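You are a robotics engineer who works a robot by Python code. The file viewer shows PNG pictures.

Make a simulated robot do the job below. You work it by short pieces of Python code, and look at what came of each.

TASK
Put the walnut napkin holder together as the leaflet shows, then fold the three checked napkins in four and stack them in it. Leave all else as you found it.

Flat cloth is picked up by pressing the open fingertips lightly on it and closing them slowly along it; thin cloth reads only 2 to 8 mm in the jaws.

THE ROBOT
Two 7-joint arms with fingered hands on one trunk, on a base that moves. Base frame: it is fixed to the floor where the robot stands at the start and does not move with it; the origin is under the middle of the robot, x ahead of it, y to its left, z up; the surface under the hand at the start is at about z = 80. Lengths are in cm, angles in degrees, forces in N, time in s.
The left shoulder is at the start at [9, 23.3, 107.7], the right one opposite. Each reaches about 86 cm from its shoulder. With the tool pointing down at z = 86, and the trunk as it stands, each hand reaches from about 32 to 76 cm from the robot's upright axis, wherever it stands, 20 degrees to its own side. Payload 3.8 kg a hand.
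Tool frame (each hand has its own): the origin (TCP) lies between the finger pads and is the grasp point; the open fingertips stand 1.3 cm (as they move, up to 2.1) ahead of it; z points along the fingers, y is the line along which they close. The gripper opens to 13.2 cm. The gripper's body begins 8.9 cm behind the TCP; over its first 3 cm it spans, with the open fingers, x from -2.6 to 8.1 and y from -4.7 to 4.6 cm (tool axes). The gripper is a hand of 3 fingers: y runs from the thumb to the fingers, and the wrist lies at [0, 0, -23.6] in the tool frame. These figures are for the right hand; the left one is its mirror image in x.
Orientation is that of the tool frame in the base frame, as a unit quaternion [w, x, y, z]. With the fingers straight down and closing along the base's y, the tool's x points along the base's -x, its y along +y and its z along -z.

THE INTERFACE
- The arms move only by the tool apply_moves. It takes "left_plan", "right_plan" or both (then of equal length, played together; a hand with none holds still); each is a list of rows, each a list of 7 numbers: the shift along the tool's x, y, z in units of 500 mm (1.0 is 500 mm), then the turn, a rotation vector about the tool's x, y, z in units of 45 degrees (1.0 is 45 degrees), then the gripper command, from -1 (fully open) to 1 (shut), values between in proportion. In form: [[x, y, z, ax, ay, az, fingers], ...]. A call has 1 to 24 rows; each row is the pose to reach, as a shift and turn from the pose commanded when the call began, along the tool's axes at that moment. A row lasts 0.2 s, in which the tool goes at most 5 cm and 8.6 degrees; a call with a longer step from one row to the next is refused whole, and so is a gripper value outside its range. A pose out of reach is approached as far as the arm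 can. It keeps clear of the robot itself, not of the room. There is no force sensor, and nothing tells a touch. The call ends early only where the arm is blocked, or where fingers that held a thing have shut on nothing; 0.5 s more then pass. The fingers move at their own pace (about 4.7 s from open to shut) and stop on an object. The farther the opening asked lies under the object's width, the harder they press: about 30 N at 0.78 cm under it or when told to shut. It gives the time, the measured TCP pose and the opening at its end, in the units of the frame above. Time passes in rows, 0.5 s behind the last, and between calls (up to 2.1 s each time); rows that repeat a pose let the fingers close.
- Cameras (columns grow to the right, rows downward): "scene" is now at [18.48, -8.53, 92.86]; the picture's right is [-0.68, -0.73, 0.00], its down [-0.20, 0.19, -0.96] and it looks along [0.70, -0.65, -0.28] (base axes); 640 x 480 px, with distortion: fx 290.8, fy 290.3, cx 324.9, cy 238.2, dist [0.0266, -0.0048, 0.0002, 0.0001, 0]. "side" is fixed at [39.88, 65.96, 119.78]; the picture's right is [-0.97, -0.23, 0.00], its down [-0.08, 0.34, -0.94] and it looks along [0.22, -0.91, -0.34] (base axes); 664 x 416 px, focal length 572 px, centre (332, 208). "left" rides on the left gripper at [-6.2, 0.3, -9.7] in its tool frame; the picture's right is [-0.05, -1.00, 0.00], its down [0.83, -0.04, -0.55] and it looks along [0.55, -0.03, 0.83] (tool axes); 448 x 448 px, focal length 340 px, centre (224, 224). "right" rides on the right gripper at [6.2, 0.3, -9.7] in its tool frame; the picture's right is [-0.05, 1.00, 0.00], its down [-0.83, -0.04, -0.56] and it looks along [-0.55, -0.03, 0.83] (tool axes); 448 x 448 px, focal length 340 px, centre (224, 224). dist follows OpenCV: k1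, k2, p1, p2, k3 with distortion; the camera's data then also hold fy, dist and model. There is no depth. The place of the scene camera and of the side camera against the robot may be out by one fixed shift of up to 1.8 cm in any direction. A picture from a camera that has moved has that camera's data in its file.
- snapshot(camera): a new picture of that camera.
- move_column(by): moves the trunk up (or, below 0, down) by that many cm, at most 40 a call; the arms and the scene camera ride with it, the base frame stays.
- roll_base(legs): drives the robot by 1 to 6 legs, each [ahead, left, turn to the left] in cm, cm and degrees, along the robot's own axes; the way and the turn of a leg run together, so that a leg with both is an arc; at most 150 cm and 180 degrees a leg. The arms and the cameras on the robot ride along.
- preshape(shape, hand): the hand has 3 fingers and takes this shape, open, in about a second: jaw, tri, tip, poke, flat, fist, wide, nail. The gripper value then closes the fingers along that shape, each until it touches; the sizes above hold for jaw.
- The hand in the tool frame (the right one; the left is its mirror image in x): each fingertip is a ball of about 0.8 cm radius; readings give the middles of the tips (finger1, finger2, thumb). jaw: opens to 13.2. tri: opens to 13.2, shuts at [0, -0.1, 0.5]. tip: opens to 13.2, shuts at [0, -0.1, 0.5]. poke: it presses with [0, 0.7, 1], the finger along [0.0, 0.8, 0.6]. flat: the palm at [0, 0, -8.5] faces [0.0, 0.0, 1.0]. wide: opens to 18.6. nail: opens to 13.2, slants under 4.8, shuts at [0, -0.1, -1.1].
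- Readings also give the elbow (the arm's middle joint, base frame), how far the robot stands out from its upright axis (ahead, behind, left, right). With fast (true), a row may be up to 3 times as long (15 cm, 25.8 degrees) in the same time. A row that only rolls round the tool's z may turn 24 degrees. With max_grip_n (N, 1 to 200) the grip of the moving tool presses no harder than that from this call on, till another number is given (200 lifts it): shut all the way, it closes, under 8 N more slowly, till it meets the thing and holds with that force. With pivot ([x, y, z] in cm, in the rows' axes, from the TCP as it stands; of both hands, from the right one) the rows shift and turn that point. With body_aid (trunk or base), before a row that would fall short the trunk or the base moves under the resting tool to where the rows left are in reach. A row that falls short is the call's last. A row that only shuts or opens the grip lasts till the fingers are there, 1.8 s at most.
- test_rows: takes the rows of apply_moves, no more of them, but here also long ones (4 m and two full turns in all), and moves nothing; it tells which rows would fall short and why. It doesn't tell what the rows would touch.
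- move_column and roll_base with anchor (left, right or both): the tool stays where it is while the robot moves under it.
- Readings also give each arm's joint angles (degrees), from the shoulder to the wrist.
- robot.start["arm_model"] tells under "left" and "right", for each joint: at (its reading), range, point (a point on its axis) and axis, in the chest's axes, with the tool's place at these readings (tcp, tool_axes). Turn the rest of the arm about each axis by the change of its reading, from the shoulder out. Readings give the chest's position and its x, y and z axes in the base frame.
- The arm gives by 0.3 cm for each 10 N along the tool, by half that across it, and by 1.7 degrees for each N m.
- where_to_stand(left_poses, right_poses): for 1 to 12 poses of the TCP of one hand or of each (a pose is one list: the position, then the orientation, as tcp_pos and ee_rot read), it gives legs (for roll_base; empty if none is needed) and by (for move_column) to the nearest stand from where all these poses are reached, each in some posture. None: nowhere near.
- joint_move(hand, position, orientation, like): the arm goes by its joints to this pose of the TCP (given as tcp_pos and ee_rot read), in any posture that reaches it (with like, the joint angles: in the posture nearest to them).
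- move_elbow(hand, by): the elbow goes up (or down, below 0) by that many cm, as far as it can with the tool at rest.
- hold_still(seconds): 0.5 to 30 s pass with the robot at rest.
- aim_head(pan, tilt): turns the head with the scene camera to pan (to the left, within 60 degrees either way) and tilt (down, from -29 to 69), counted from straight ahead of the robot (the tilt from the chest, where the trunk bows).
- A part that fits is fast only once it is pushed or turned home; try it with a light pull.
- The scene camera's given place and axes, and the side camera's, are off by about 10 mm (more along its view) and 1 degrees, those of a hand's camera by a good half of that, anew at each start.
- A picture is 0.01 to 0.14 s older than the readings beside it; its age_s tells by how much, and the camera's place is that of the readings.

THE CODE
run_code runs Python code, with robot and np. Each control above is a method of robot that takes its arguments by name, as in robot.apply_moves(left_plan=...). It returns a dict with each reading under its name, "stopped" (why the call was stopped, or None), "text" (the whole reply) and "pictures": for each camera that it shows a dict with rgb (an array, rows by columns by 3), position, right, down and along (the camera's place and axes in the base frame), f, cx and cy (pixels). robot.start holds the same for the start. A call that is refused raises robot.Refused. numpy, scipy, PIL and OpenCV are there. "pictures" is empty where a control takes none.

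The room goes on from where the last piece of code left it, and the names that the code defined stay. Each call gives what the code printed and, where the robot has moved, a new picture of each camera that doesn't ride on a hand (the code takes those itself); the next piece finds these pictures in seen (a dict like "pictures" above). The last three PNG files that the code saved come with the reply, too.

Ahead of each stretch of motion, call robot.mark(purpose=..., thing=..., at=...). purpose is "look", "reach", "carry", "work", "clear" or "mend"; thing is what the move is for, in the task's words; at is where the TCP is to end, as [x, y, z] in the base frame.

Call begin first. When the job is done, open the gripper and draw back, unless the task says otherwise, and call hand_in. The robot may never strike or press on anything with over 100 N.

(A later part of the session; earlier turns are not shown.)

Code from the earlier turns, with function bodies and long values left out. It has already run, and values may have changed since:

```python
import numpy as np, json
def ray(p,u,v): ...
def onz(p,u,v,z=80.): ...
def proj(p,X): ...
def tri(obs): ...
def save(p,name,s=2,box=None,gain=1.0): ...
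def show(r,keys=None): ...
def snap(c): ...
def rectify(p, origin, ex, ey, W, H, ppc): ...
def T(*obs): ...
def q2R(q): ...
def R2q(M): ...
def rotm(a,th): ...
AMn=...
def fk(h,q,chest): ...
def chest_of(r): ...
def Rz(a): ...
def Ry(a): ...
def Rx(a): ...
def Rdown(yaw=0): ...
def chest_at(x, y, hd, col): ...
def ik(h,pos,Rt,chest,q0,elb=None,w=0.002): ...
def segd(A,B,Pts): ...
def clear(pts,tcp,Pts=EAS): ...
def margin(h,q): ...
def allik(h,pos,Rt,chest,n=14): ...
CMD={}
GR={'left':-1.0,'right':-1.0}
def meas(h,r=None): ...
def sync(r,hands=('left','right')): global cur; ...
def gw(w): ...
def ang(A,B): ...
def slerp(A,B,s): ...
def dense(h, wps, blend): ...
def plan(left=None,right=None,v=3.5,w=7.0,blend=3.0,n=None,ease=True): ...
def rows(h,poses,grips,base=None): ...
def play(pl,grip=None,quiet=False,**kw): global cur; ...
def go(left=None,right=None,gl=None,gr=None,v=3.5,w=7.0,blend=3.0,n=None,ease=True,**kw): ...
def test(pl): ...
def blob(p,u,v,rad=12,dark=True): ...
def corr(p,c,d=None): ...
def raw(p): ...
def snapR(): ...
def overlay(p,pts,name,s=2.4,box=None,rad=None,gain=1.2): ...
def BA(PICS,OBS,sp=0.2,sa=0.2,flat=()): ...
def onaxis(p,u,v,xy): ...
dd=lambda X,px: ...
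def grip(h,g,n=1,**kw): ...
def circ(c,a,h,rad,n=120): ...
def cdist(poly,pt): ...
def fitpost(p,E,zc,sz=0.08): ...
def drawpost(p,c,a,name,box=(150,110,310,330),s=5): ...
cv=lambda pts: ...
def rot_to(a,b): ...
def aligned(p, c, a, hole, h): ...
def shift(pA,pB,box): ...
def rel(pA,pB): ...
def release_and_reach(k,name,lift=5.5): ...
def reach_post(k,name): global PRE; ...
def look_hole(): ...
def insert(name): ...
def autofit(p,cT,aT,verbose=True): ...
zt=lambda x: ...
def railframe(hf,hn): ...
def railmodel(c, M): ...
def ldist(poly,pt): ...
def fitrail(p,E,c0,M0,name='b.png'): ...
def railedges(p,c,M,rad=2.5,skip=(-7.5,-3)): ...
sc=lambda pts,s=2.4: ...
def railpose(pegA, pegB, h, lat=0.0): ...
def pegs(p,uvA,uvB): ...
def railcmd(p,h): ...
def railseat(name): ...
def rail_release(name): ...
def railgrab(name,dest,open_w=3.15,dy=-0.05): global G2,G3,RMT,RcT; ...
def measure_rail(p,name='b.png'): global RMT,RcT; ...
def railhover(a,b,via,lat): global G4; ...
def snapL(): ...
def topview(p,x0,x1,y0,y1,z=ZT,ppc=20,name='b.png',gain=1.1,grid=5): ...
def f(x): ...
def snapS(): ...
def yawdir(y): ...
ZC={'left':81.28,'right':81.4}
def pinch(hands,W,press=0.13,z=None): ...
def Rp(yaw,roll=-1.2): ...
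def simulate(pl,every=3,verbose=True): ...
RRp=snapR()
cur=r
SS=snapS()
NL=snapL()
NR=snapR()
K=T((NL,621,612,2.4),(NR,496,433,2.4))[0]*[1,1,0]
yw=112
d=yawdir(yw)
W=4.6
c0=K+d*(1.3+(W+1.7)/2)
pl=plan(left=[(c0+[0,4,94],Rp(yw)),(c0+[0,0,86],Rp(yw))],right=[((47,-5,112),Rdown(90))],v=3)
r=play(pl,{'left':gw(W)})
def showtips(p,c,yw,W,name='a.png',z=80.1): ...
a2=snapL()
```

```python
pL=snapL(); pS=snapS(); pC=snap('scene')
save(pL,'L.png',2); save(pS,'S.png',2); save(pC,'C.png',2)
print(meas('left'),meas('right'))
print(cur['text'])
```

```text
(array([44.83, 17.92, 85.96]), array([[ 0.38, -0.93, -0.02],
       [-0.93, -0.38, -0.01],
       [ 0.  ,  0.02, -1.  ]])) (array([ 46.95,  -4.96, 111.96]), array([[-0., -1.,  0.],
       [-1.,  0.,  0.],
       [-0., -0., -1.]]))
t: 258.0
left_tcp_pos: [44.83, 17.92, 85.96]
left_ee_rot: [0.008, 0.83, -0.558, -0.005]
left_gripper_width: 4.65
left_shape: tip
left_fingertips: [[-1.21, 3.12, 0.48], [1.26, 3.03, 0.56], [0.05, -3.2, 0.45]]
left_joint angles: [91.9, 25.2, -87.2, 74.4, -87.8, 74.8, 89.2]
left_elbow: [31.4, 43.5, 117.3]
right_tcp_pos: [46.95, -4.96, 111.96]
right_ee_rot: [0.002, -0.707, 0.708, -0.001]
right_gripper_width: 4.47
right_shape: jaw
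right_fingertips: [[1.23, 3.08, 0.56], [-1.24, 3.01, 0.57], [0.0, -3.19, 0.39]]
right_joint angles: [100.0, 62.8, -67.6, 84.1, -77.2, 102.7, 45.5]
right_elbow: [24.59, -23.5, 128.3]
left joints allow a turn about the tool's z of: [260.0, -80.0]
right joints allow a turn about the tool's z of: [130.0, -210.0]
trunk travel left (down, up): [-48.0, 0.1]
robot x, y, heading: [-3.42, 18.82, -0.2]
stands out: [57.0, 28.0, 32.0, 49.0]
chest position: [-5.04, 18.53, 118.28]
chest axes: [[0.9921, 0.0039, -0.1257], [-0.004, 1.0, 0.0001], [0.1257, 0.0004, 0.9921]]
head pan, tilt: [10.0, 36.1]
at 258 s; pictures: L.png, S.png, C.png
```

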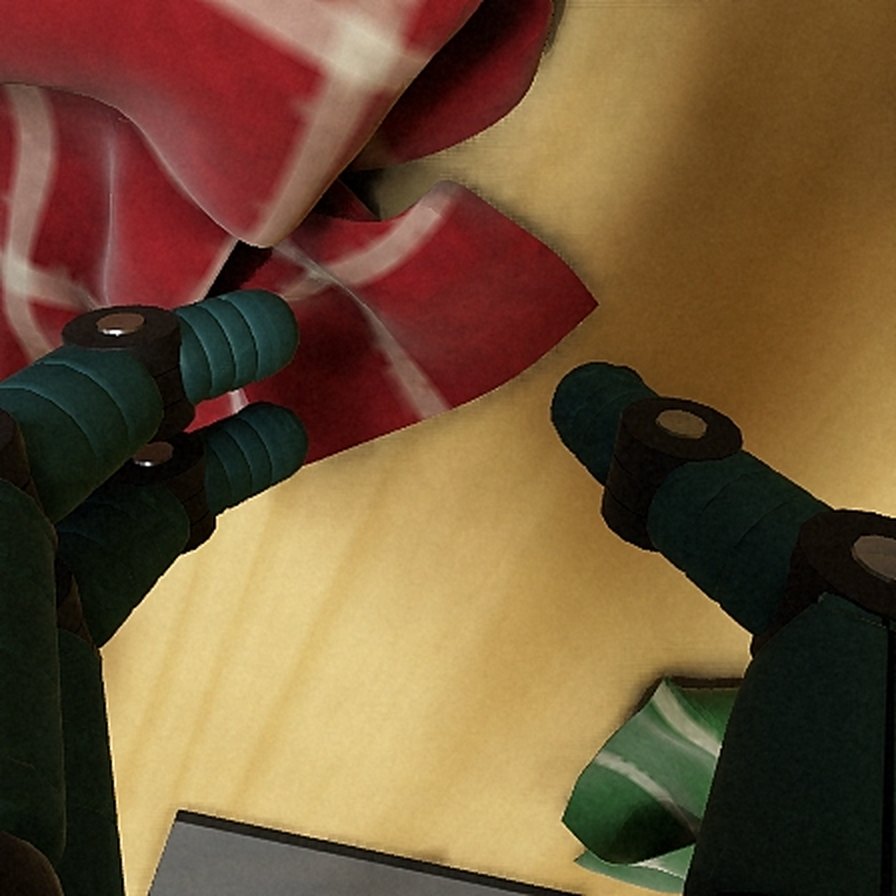

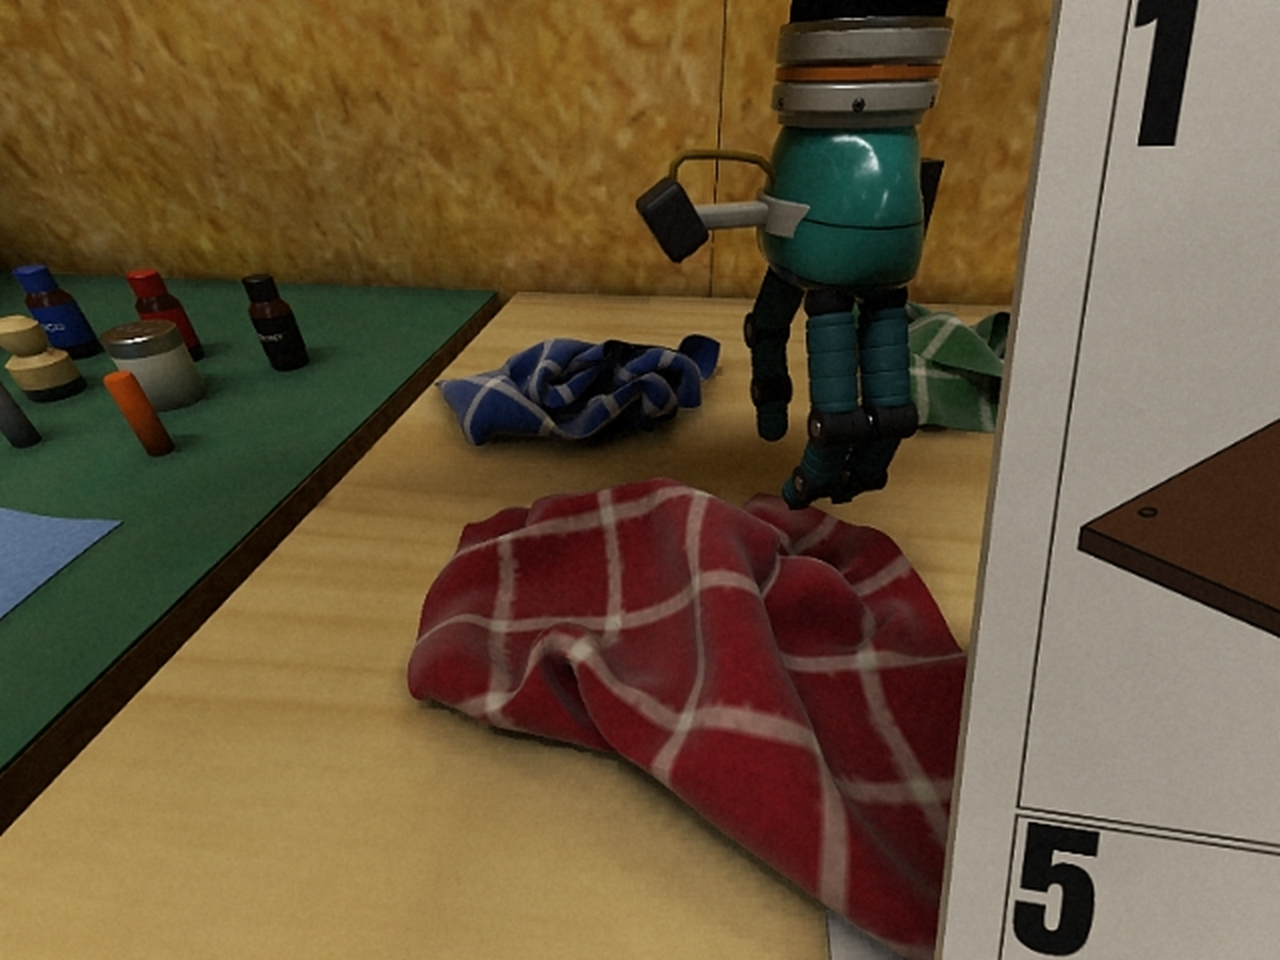

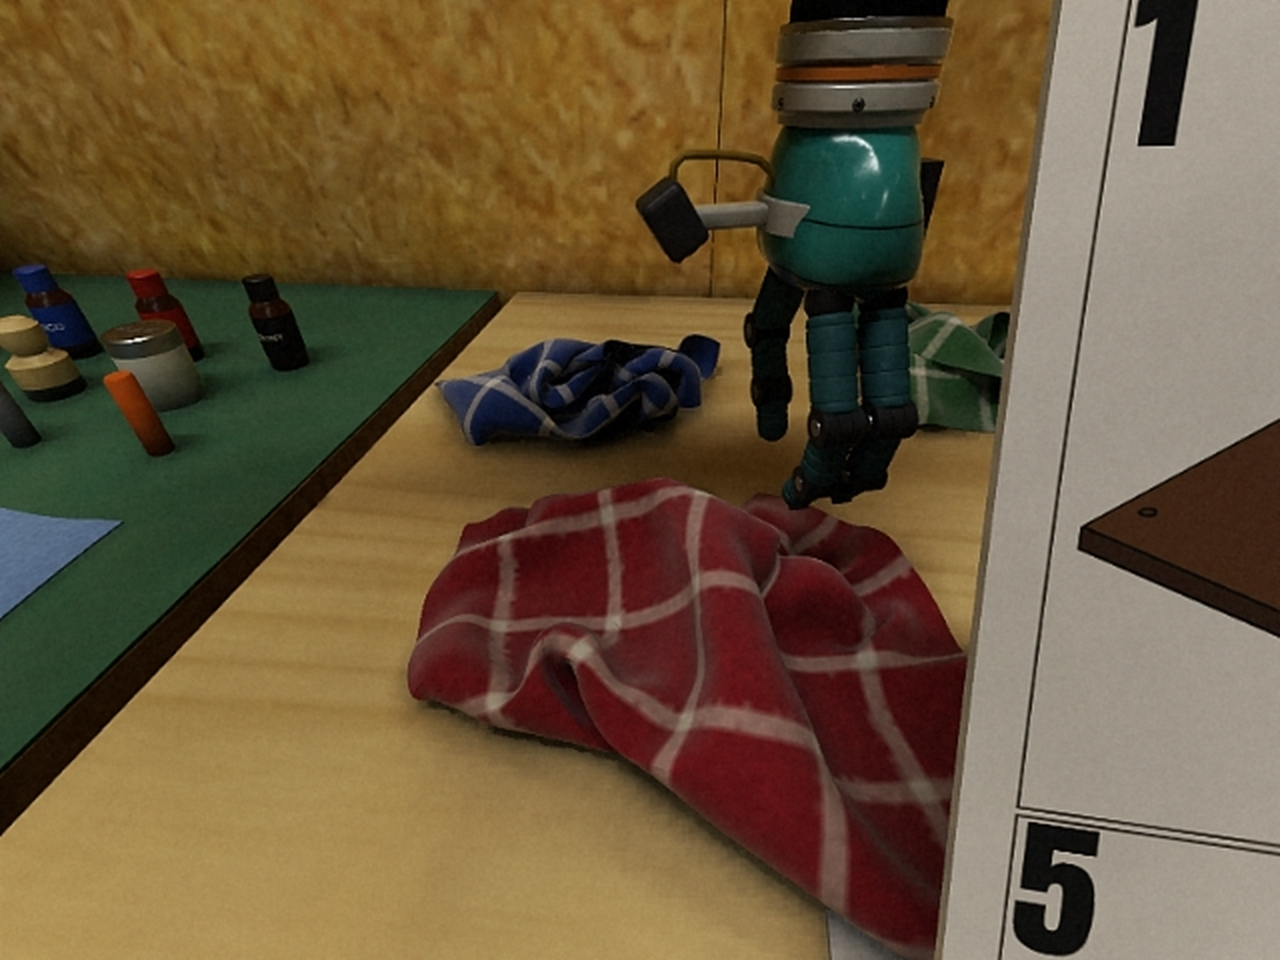

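```python
pD=snap('side'); save(pD,'D.png',2)
topview(pL,36,54,8,30,80.2,40,'b.png',1.3,2)
c1=np.array([44.55,17.45]); showtips(pL,c1,118,4.6,'a.png')
```

```text
at 258 s; pictures: D.png, b.png, a.png
```

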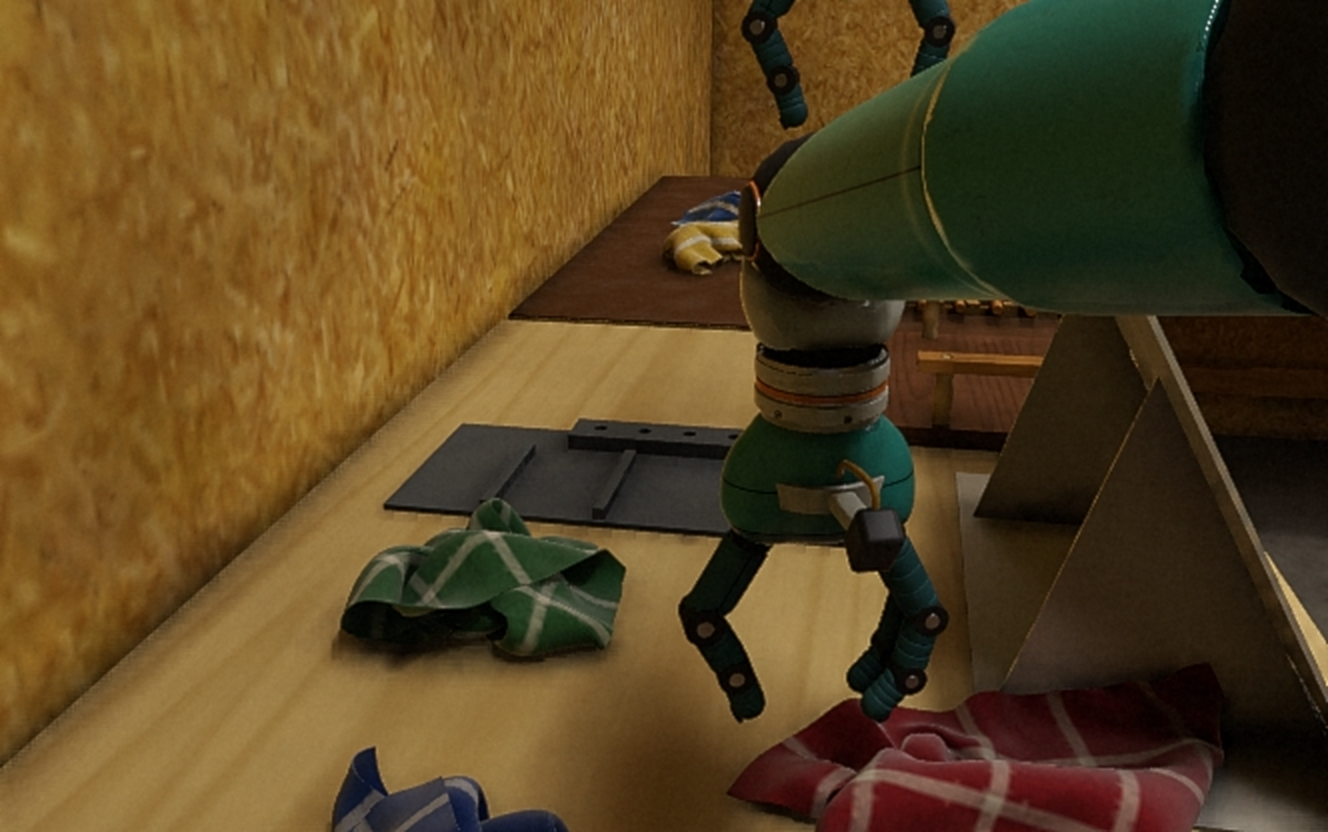

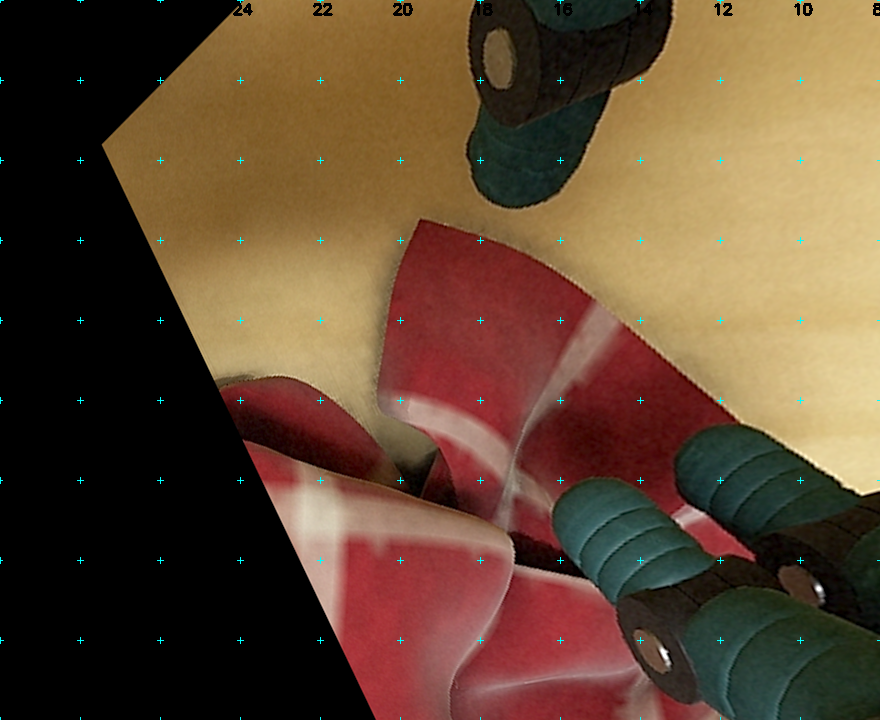

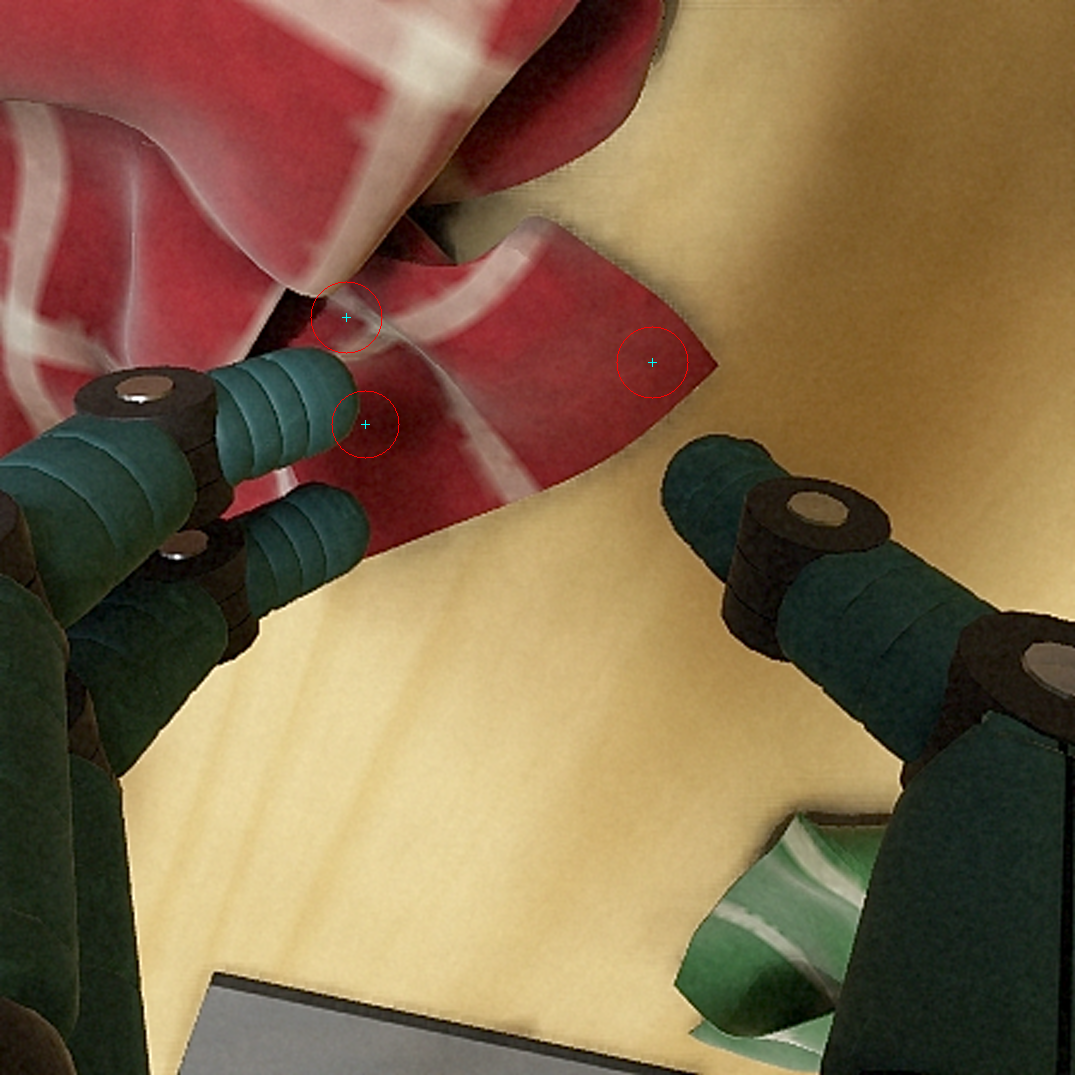

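```python
save(pS,'S.png',6,(350,225,480,320),1.3); save(pD,'D.png',6,(350,325,520,416),1.3)
o,dd=ray(pL,265/2,245/2)
pts=[onz(pL,265/2,245/2,z) for z in (80.5,81.5,82.5,83.5,84.5)]
print(np.round(pts,1))
overlay(pS,pts,'S.png',6,(350,225,480,320),0.1,1.3)
overlay(pD,pts,'D.png',6,(350,325,520,416),0.1,1.3)
```

```text
[[40.6 17.4 80.5]
 [40.7 17.8 81.5]
 [40.8 18.2 82.5]
 [41.  18.6 83.5]
 [41.1 19.  84.5]]
at 258 s; pictures: S.png, D.png
```

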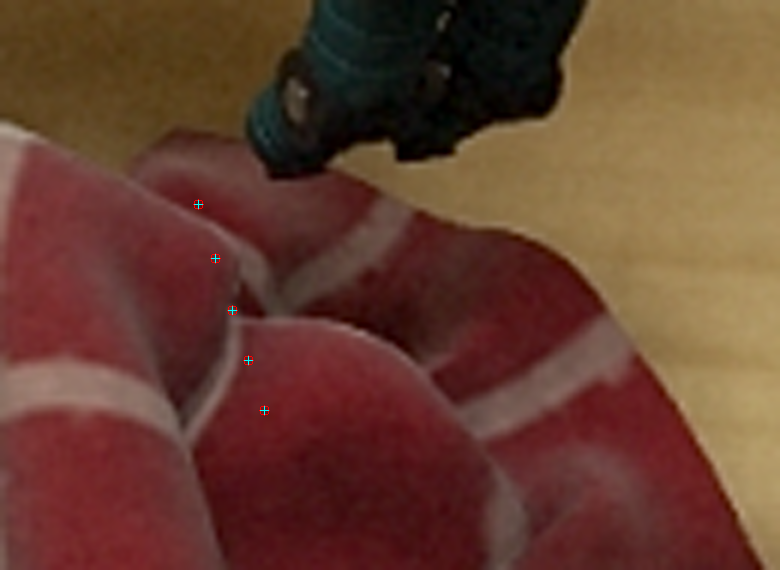

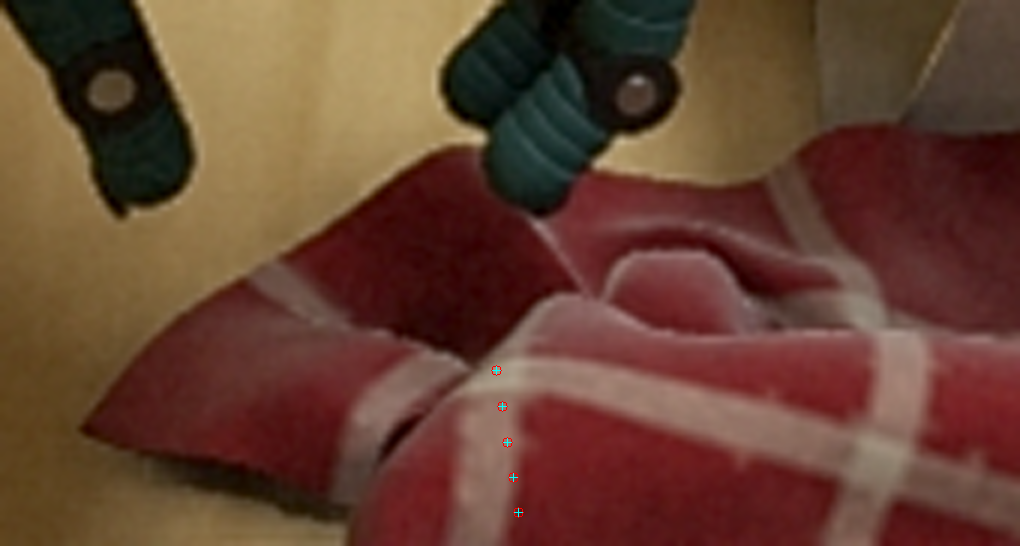

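```python
yw=122; d=yawdir(yw); W=4.6
th=np.array([47.15,18.65,0]); c0=th+d*3.2
robot.mark(purpose='reach',thing='corner of the red checked napkin',at=[float(c0[0]),float(c0[1]),81.05])
zz=ZC['left']-0.22
pl=plan(left=[(np.r_[c0[:2],83.6],Rp(yw)),(np.r_[c0[:2],zz],Rp(yw))],v=1.3,blend=1.0)
n=len(pl['left']); ws=[4.2,3.8,3.4,3.0,2.6,2.2]
pl['left']+= [pl['left'][-1]]*len(ws)
r=play(pl,{'left':[GR['left']]*n+[gw(w) for w in ws]},max_grip_n=200)
print(r['left_fingertips'])
pL=snapL(); save(pL,'L.png',2,None,1.2); pD=snap('side'); save(pD,'D.png',5,(330,300,540,416),1.3); pS=snapS(); save(pS,'S.png',5,(330,200,500,330),1.3)
```

```text
t=262.8 left at [44.45 16.92 81.17] err [ 0.01 -0.03  0.11] ang 0.22 w 1.75 q [88.2, 21.1, -89.3, 69.9, -90.4, 71.1, 98.4] elb [31.1, 42.01, 114.4]
[[-1.24, 1.31, 0.29], [1.24, 1.14, 0.28], [0.04, -1.16, 0.04]]
at 263 s; pictures: scene, side, L.png, D.png, S.png
```

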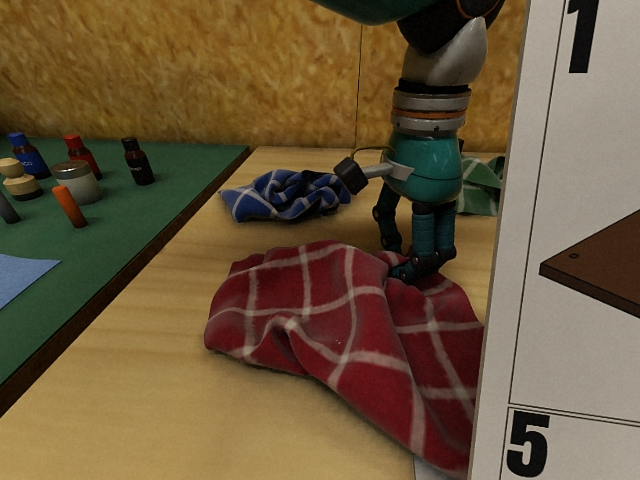

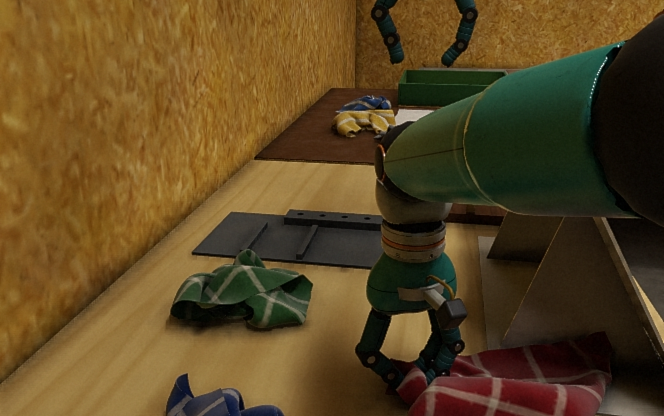

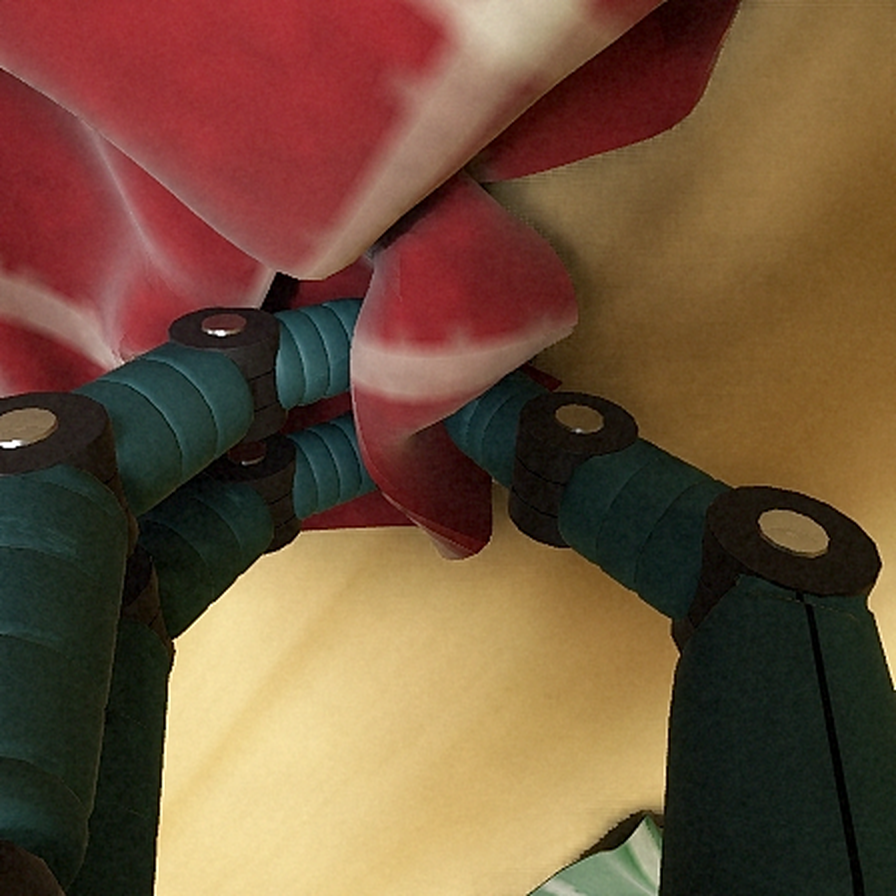

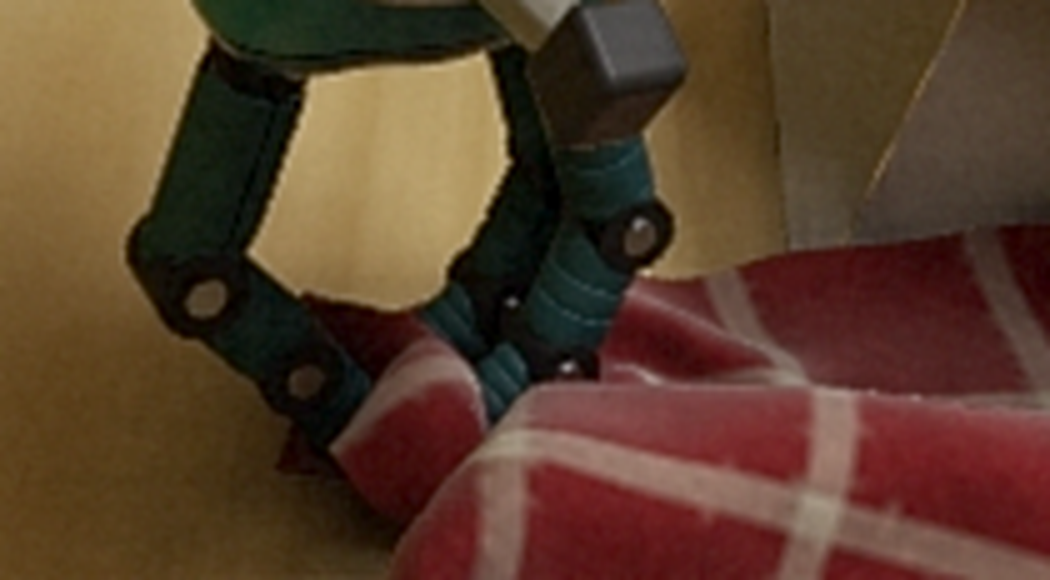

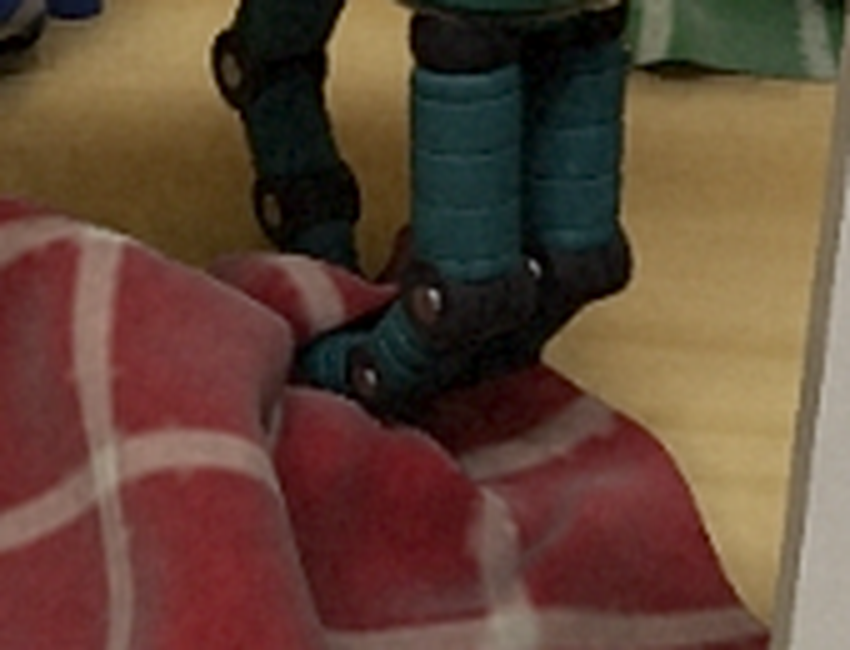

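```python
p0,R0=CMD['left']
ws=[1.7,1.2,0.7,0,0,0]
r=play({'left':[(p0,R0)]*len(ws)},{'left':[gw(w) for w in ws]})
print(r['left_fingertips'])
robot.mark(purpose='work',thing='red checked napkin: lift its corner',at=[45,19,90])
r=go(left=[(p0+[0.2,0.3,4],R0),(np.array([45,19,90.]),R0)],v=2.0)
print(r['left_fingertips'])
pL=snapL(); save(pL,'L.png',2,None,1.2); pS=snapS(); save(pS,'S.png',2,None,1.3)
```

```text
t=264.4 left at [44.46 16.97 81.12] err [0.02 0.02 0.06] ang 0.16 w 0.88 q [88.1, 21.1, -89.3, 69.9, -90.5, 71.1, 98.4] elb [31.1, 42.01, 114.4]
[[-1.18, 0.77, 0.17], [1.25, 0.58, 0.25], [-0.06, -0.53, 0.02]]
t=266.5 left at [45.   19.03 90.01] err [0.   0.03 0.01] ang 0.16 w 0.8 q [94.7, 29.0, -85.1, 77.8, -85.4, 77.9, 98.9] elb [31.39, 44.98, 119.61]
[[-1.19, 0.71, 0.24], [1.25, 0.58, 0.25], [-0.06, -0.53, 0.02]]
at 268 s; pictures: scene, side, L.png, S.png
```

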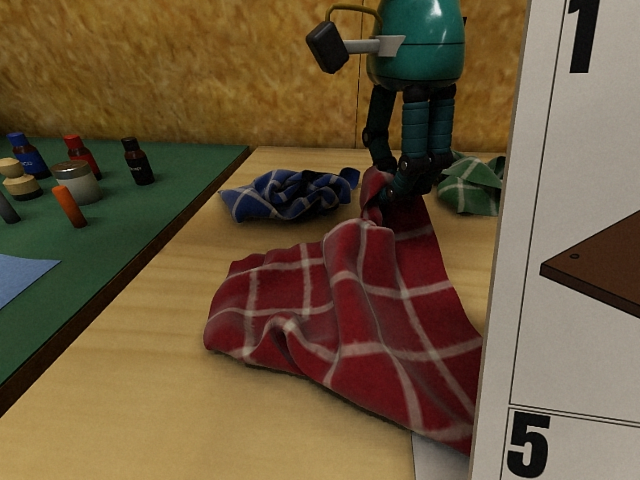

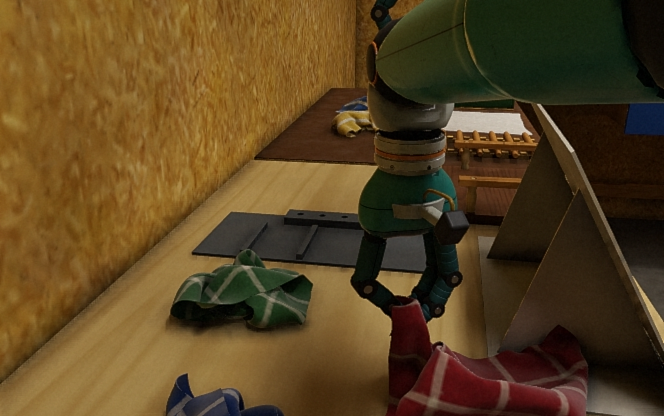

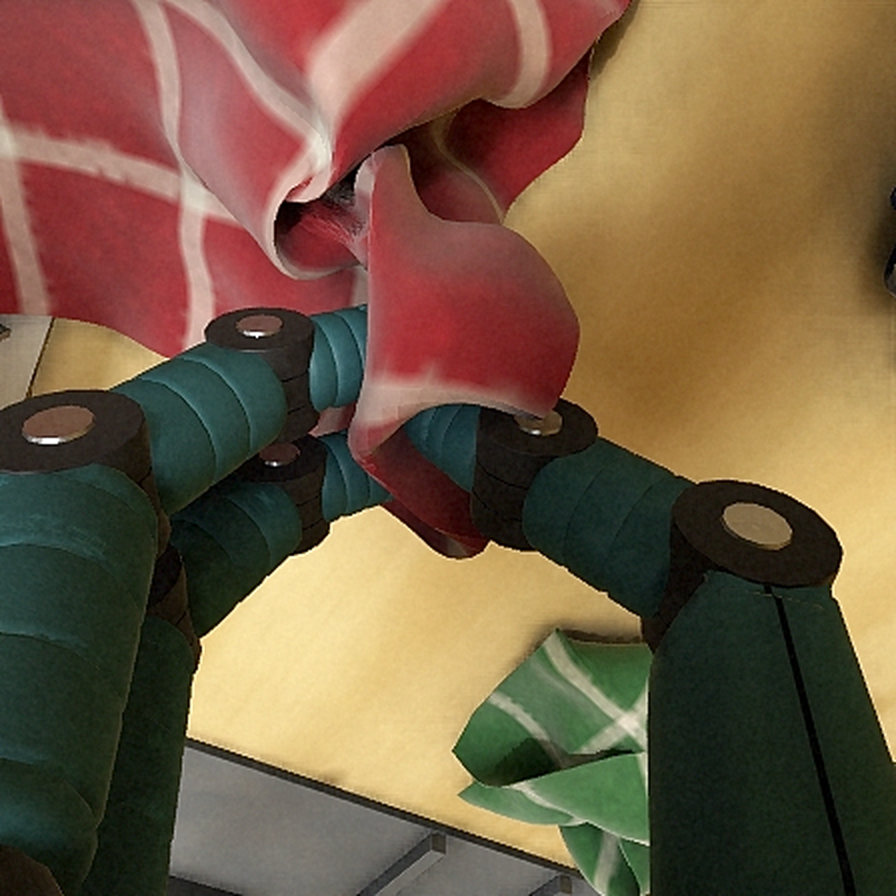

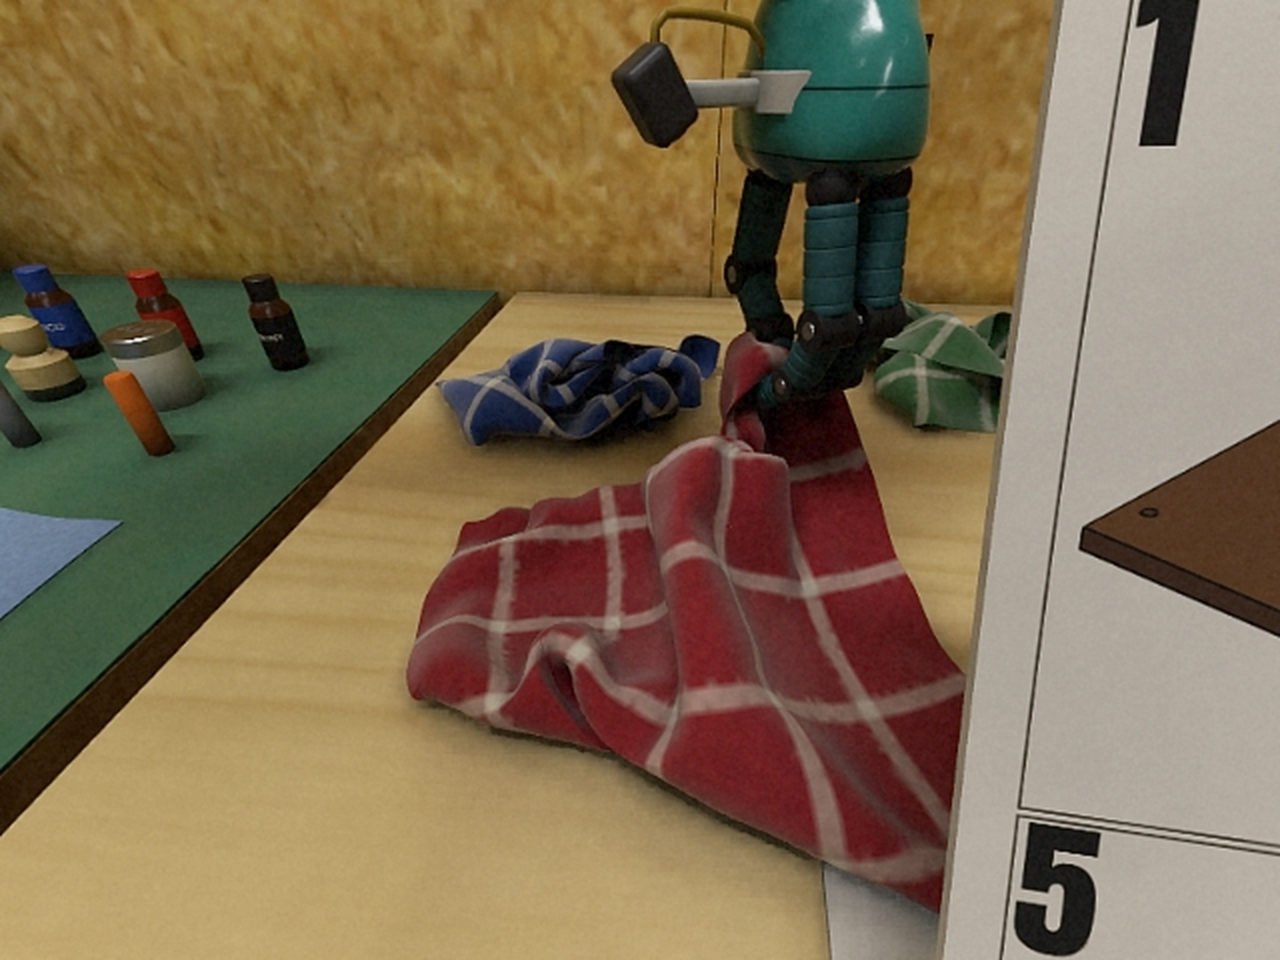

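```python
for B in [(42,18),(45,18),(48,18),(51,17),(45,22),(48,22),(52,12),(45,26)]:
  for yw_ in (45,):
    pl=plan(right=[(np.r_[B,104.],Rp(yw_,1.2)),(np.r_[B,81.2],Rp(yw_))],v=3)
    print(B,yw_,end=' '); simulate(pl)
```

```text
(42, 18) 45 right end q [ 85.  27. -86.  81. -96.  73. 117.] elbow [ 31.  -9. 114.] wrist [ 42.  18. 105.] min clear [ 6.2  4.8 11.3] margin 13 ik err 0.0
(45, 18) 45 right end q [ 85.  25. -85.  73. -94.  73. 111.] elbow [ 31.  -7. 113.] wrist [ 45.  18. 105.] min clear [ 5.9  5.  14.2] margin 13 ik err 0.0
(48, 18) 45 right end q [ 85.  22. -84.  63. -93.  74. 103.] elbow [ 31.  -5. 113.] wrist [ 48.  18. 105.] min clear [ 5.6  5.  16.4] margin 13 ik err 0.0
(51, 17) 45 right end q [ 85.  19. -83.  52. -91.  75.  95.] elbow [ 31.  -4. 113.] wrist [ 51.  17. 105.] min clear [ 5.2  4.8 16.6] margin 13 ik err 0.0
(45, 22) 45 right end q [ 87.  18. -86.  66. -93.  74. 111.] elbow [ 31.  -3. 113.] wrist [ 45.  22. 105.] min clear [ 5.8  4.9 14.6] margin 13 ik err 0.0
(48, 22) 45 right end q [ 87.  14. -84.  55. -92.  74. 103.] elbow [ 31.  -1. 113.] wrist [ 48.  22. 105.] min clear [ 5.5  4.7 16.4] margin 13 ik err 0.0
(52, 12) 45 right end q [ 84.  25. -82.  56. -92.  75.  92.] elbow [ 31.  -8. 113.] wrist [ 52.  12. 105.] min clear [ 5.4  4.9 16.7] margin 13 ik err 0.0
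(45, 26) 45 right end q [ 88.  11. -86.  57. -92.  74. 109.] elbow [ 30.   1. 113.] wrist [ 45.  26. 105.] min clear [ 5.6  4.5 14.7] margin 13 ik err 0.0
at 268 s; pictures: none, as the robot has not moved
```

```python
print(AMn['right']['rng'].T)
def nullsweep(h,pos,Rt,q0,ch,steps=12,sg=1,dq=6):
    q=ik(h,pos,Rt,ch,q0)[0]; out=[]; prev=None
    for i in range(steps):
        p_,R_,pts,axs=fk(h,q,ch); J=np.vstack([np.cross(axs,p_-pts).T,20*axs.T]); nv=np.linalg.svd(J)[2][-1]
        out.append((q.copy(),pts[3].copy(),clear(pts,pos),margin(h,q)))
        if prev is None:
            e2=fk(h,q+nv,ch)[2][3]; 
            if (e2[2]-pts[3][2])*sg<0: nv=-nv
        elif nv@prev<0: nv=-nv
        prev=nv; q=ik(h,pos,Rt,ch,q+nv*dq)[0]
    return out
ch=chest_of(cur); q0=np.array(cur['right_joint angles'])
print('now')
for q,e,c,m in nullsweep('right',*CMD['right'],q0,ch,10,1,10): print(q.round(0),e.round(0),c,round(m))
print('at B')
for q,e,c,m in nullsweep('right',np.array([47,18,81.2]),Rp(45),np.array([85,22,-84,63,-93,74,103.]),ch,12,1,10): print(q.round(0),e.round(0),c,round(m))
```

```text
[[ -66.  -23. -147.    2. -164. -115. -172.]
 [ 170.  147.  147.  144.  164.  115.  172.]]
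now
[100.  63. -68.  84. -77. 103.  45.] [ 25. -23. 128.] [np.float64(21.9), np.float64(21.9), np.float64(16.5)] 12
[104.  64. -75.  84. -74.  99.  44.] [ 24. -23. 130.] [np.float64(23.6), np.float64(23.6), np.float64(16.5)] 16
[109.  64. -82.  84. -70.  96.  43.] [ 24. -23. 132.] [np.float64(25.2), np.float64(25.1), np.float64(16.5)] 19
[114.  65. -90.  84. -67.  92.  42.] [ 23. -23. 133.] [np.float64(26.6), np.float64(26.4), np.float64(16.5)] 23
[118.  64. -97.  84. -63.  89.  40.] [ 23. -22. 135.] [np.float64(27.9), np.float64(27.6), np.float64(16.5)] 26
[ 123.   64. -104.   84.  -60.   86.   39.] [ 22. -22. 136.] [np.float64(29.0), np.float64(28.5), np.float64(16.5)] 29
[ 127.   63. -112.   84.  -56.   83.   37.] [ 22. -21. 138.] [np.float64(30.0), np.float64(29.3), np.float64(16.5)] 32
[ 131.   61. -119.   84.  -52.   80.   34.] [ 21. -20. 139.] [np.float64(30.9), np.float64(30.0), np.float64(16.5)] 28
[ 135.   59. -125.   83.  -48.   77.   32.] [ 21. -19. 140.] [np.float64(31.6), np.float64(30.5), np.float64(16.5)] 22
[ 138.   57. -132.   83.  -43.   74.   29.] [ 20. -17. 142.] [np.float64(32.3), np.float64(31.0), np.float64(16.5)] 15
at B
[ 85.  23. -84.  66. -93.  74. 106.] [ 31.  -6. 113.] [np.float64(5.6), np.float64(5.0), np.float64(16.8)] 41
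[ 88.  23. -90.  66. -88.  70. 106.] [ 31.  -6. 115.] [np.float64(7.3), np.float64(6.3), np.float64(16.8)] 45
[ 92.  23. -97.  66. -82.  66. 106.] [ 32.  -5. 116.] [np.float64(9.0), np.float64(7.5), np.float64(16.8)] 46
[  95.   22. -103.   66.  -76.   62.  105.] [ 32.  -4. 118.] [np.float64(10.5), np.float64(8.4), np.float64(16.8)] 44
[  99.   21. -109.   66.  -70.   58.  103.] [ 32.  -3. 119.] [np.float64(12.0), np.float64(9.2), np.float64(16.8)] 38
[ 102.   20. -115.   66.  -64.   55.  102.] [ 32.  -2. 121.] [np.float64(13.3), np.float64(9.7), np.float64(16.8)] 32
[ 105.   18. -120.   66.  -57.   52.   99.] [ 31.  -1. 122.] [np.float64(14.4), np.float64(10.1), np.float64(16.8)] 27
[ 107.   16. -126.   66.  -50.   49.   97.] [ 31.   0. 123.] [np.float64(15.4), np.float64(10.4), np.float64(16.8)] 21
[ 109.   14. -131.   66.  -43.   46.   94.] [ 31.   1. 124.] [np.float64(16.2), np.float64(10.6), np.float64(16.8)] 16
[ 112.   12. -135.   66.  -36.   44.   90.] [ 30.   3. 124.] [np.float64(16.9), np.float64(10.7), np.float64(16.8)] 12
[ 113.   10. -140.   65.  -29.   43.   86.] [ 30.   4. 125.] [np.float64(17.5), np.float64(10.7), np.float64(16.8)] 7
[ 115.    8. -144.   65.  -22.   41.   82.] [ 30.   5. 125.] [np.float64(17.9), np.float64(10.7), np.float64(16.8)] 3
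at 268 s; pictures: none, as the robot has not moved
```

```python
robot.mark(purpose='work',thing='red checked napkin: draw it out by its corner',at=[57,20,101])
pl=plan(left=[(np.array([57,20,101.]),Rp(122))],v=2.5)
simulate(pl)
r=play(pl)
print(r['left_fingertips'])
pL=snapL(); save(pL,'L.png',2,None,1.2); pS=snapS(); save(pS,'S.png',2,None,1.3); pD=snap('side'); save(pD,'D.png',2,None,1.3)
```

```text
left end q [106.   6. -81.  11. -78.  93.  58.] elbow [ 29.  31. 123.] wrist [ 57.  20. 125.] min clear [21.4 17.  15.7] margin 9 ik err 0.07
t=270.3 left at [ 56.91  20.06 100.94] err [-0.09  0.06 -0.06] ang 0.2 w 0.8 q [106.1, 5.6, -80.4, 10.3, -79.5, 93.6, 57.6] elb [29.22, 30.59, 122.5]
[[-1.19, 0.71, 0.24], [1.25, 0.58, 0.25], [-0.06, -0.53, 0.02]]
at 272 s; pictures: scene, side, L.png, S.png, D.png
```

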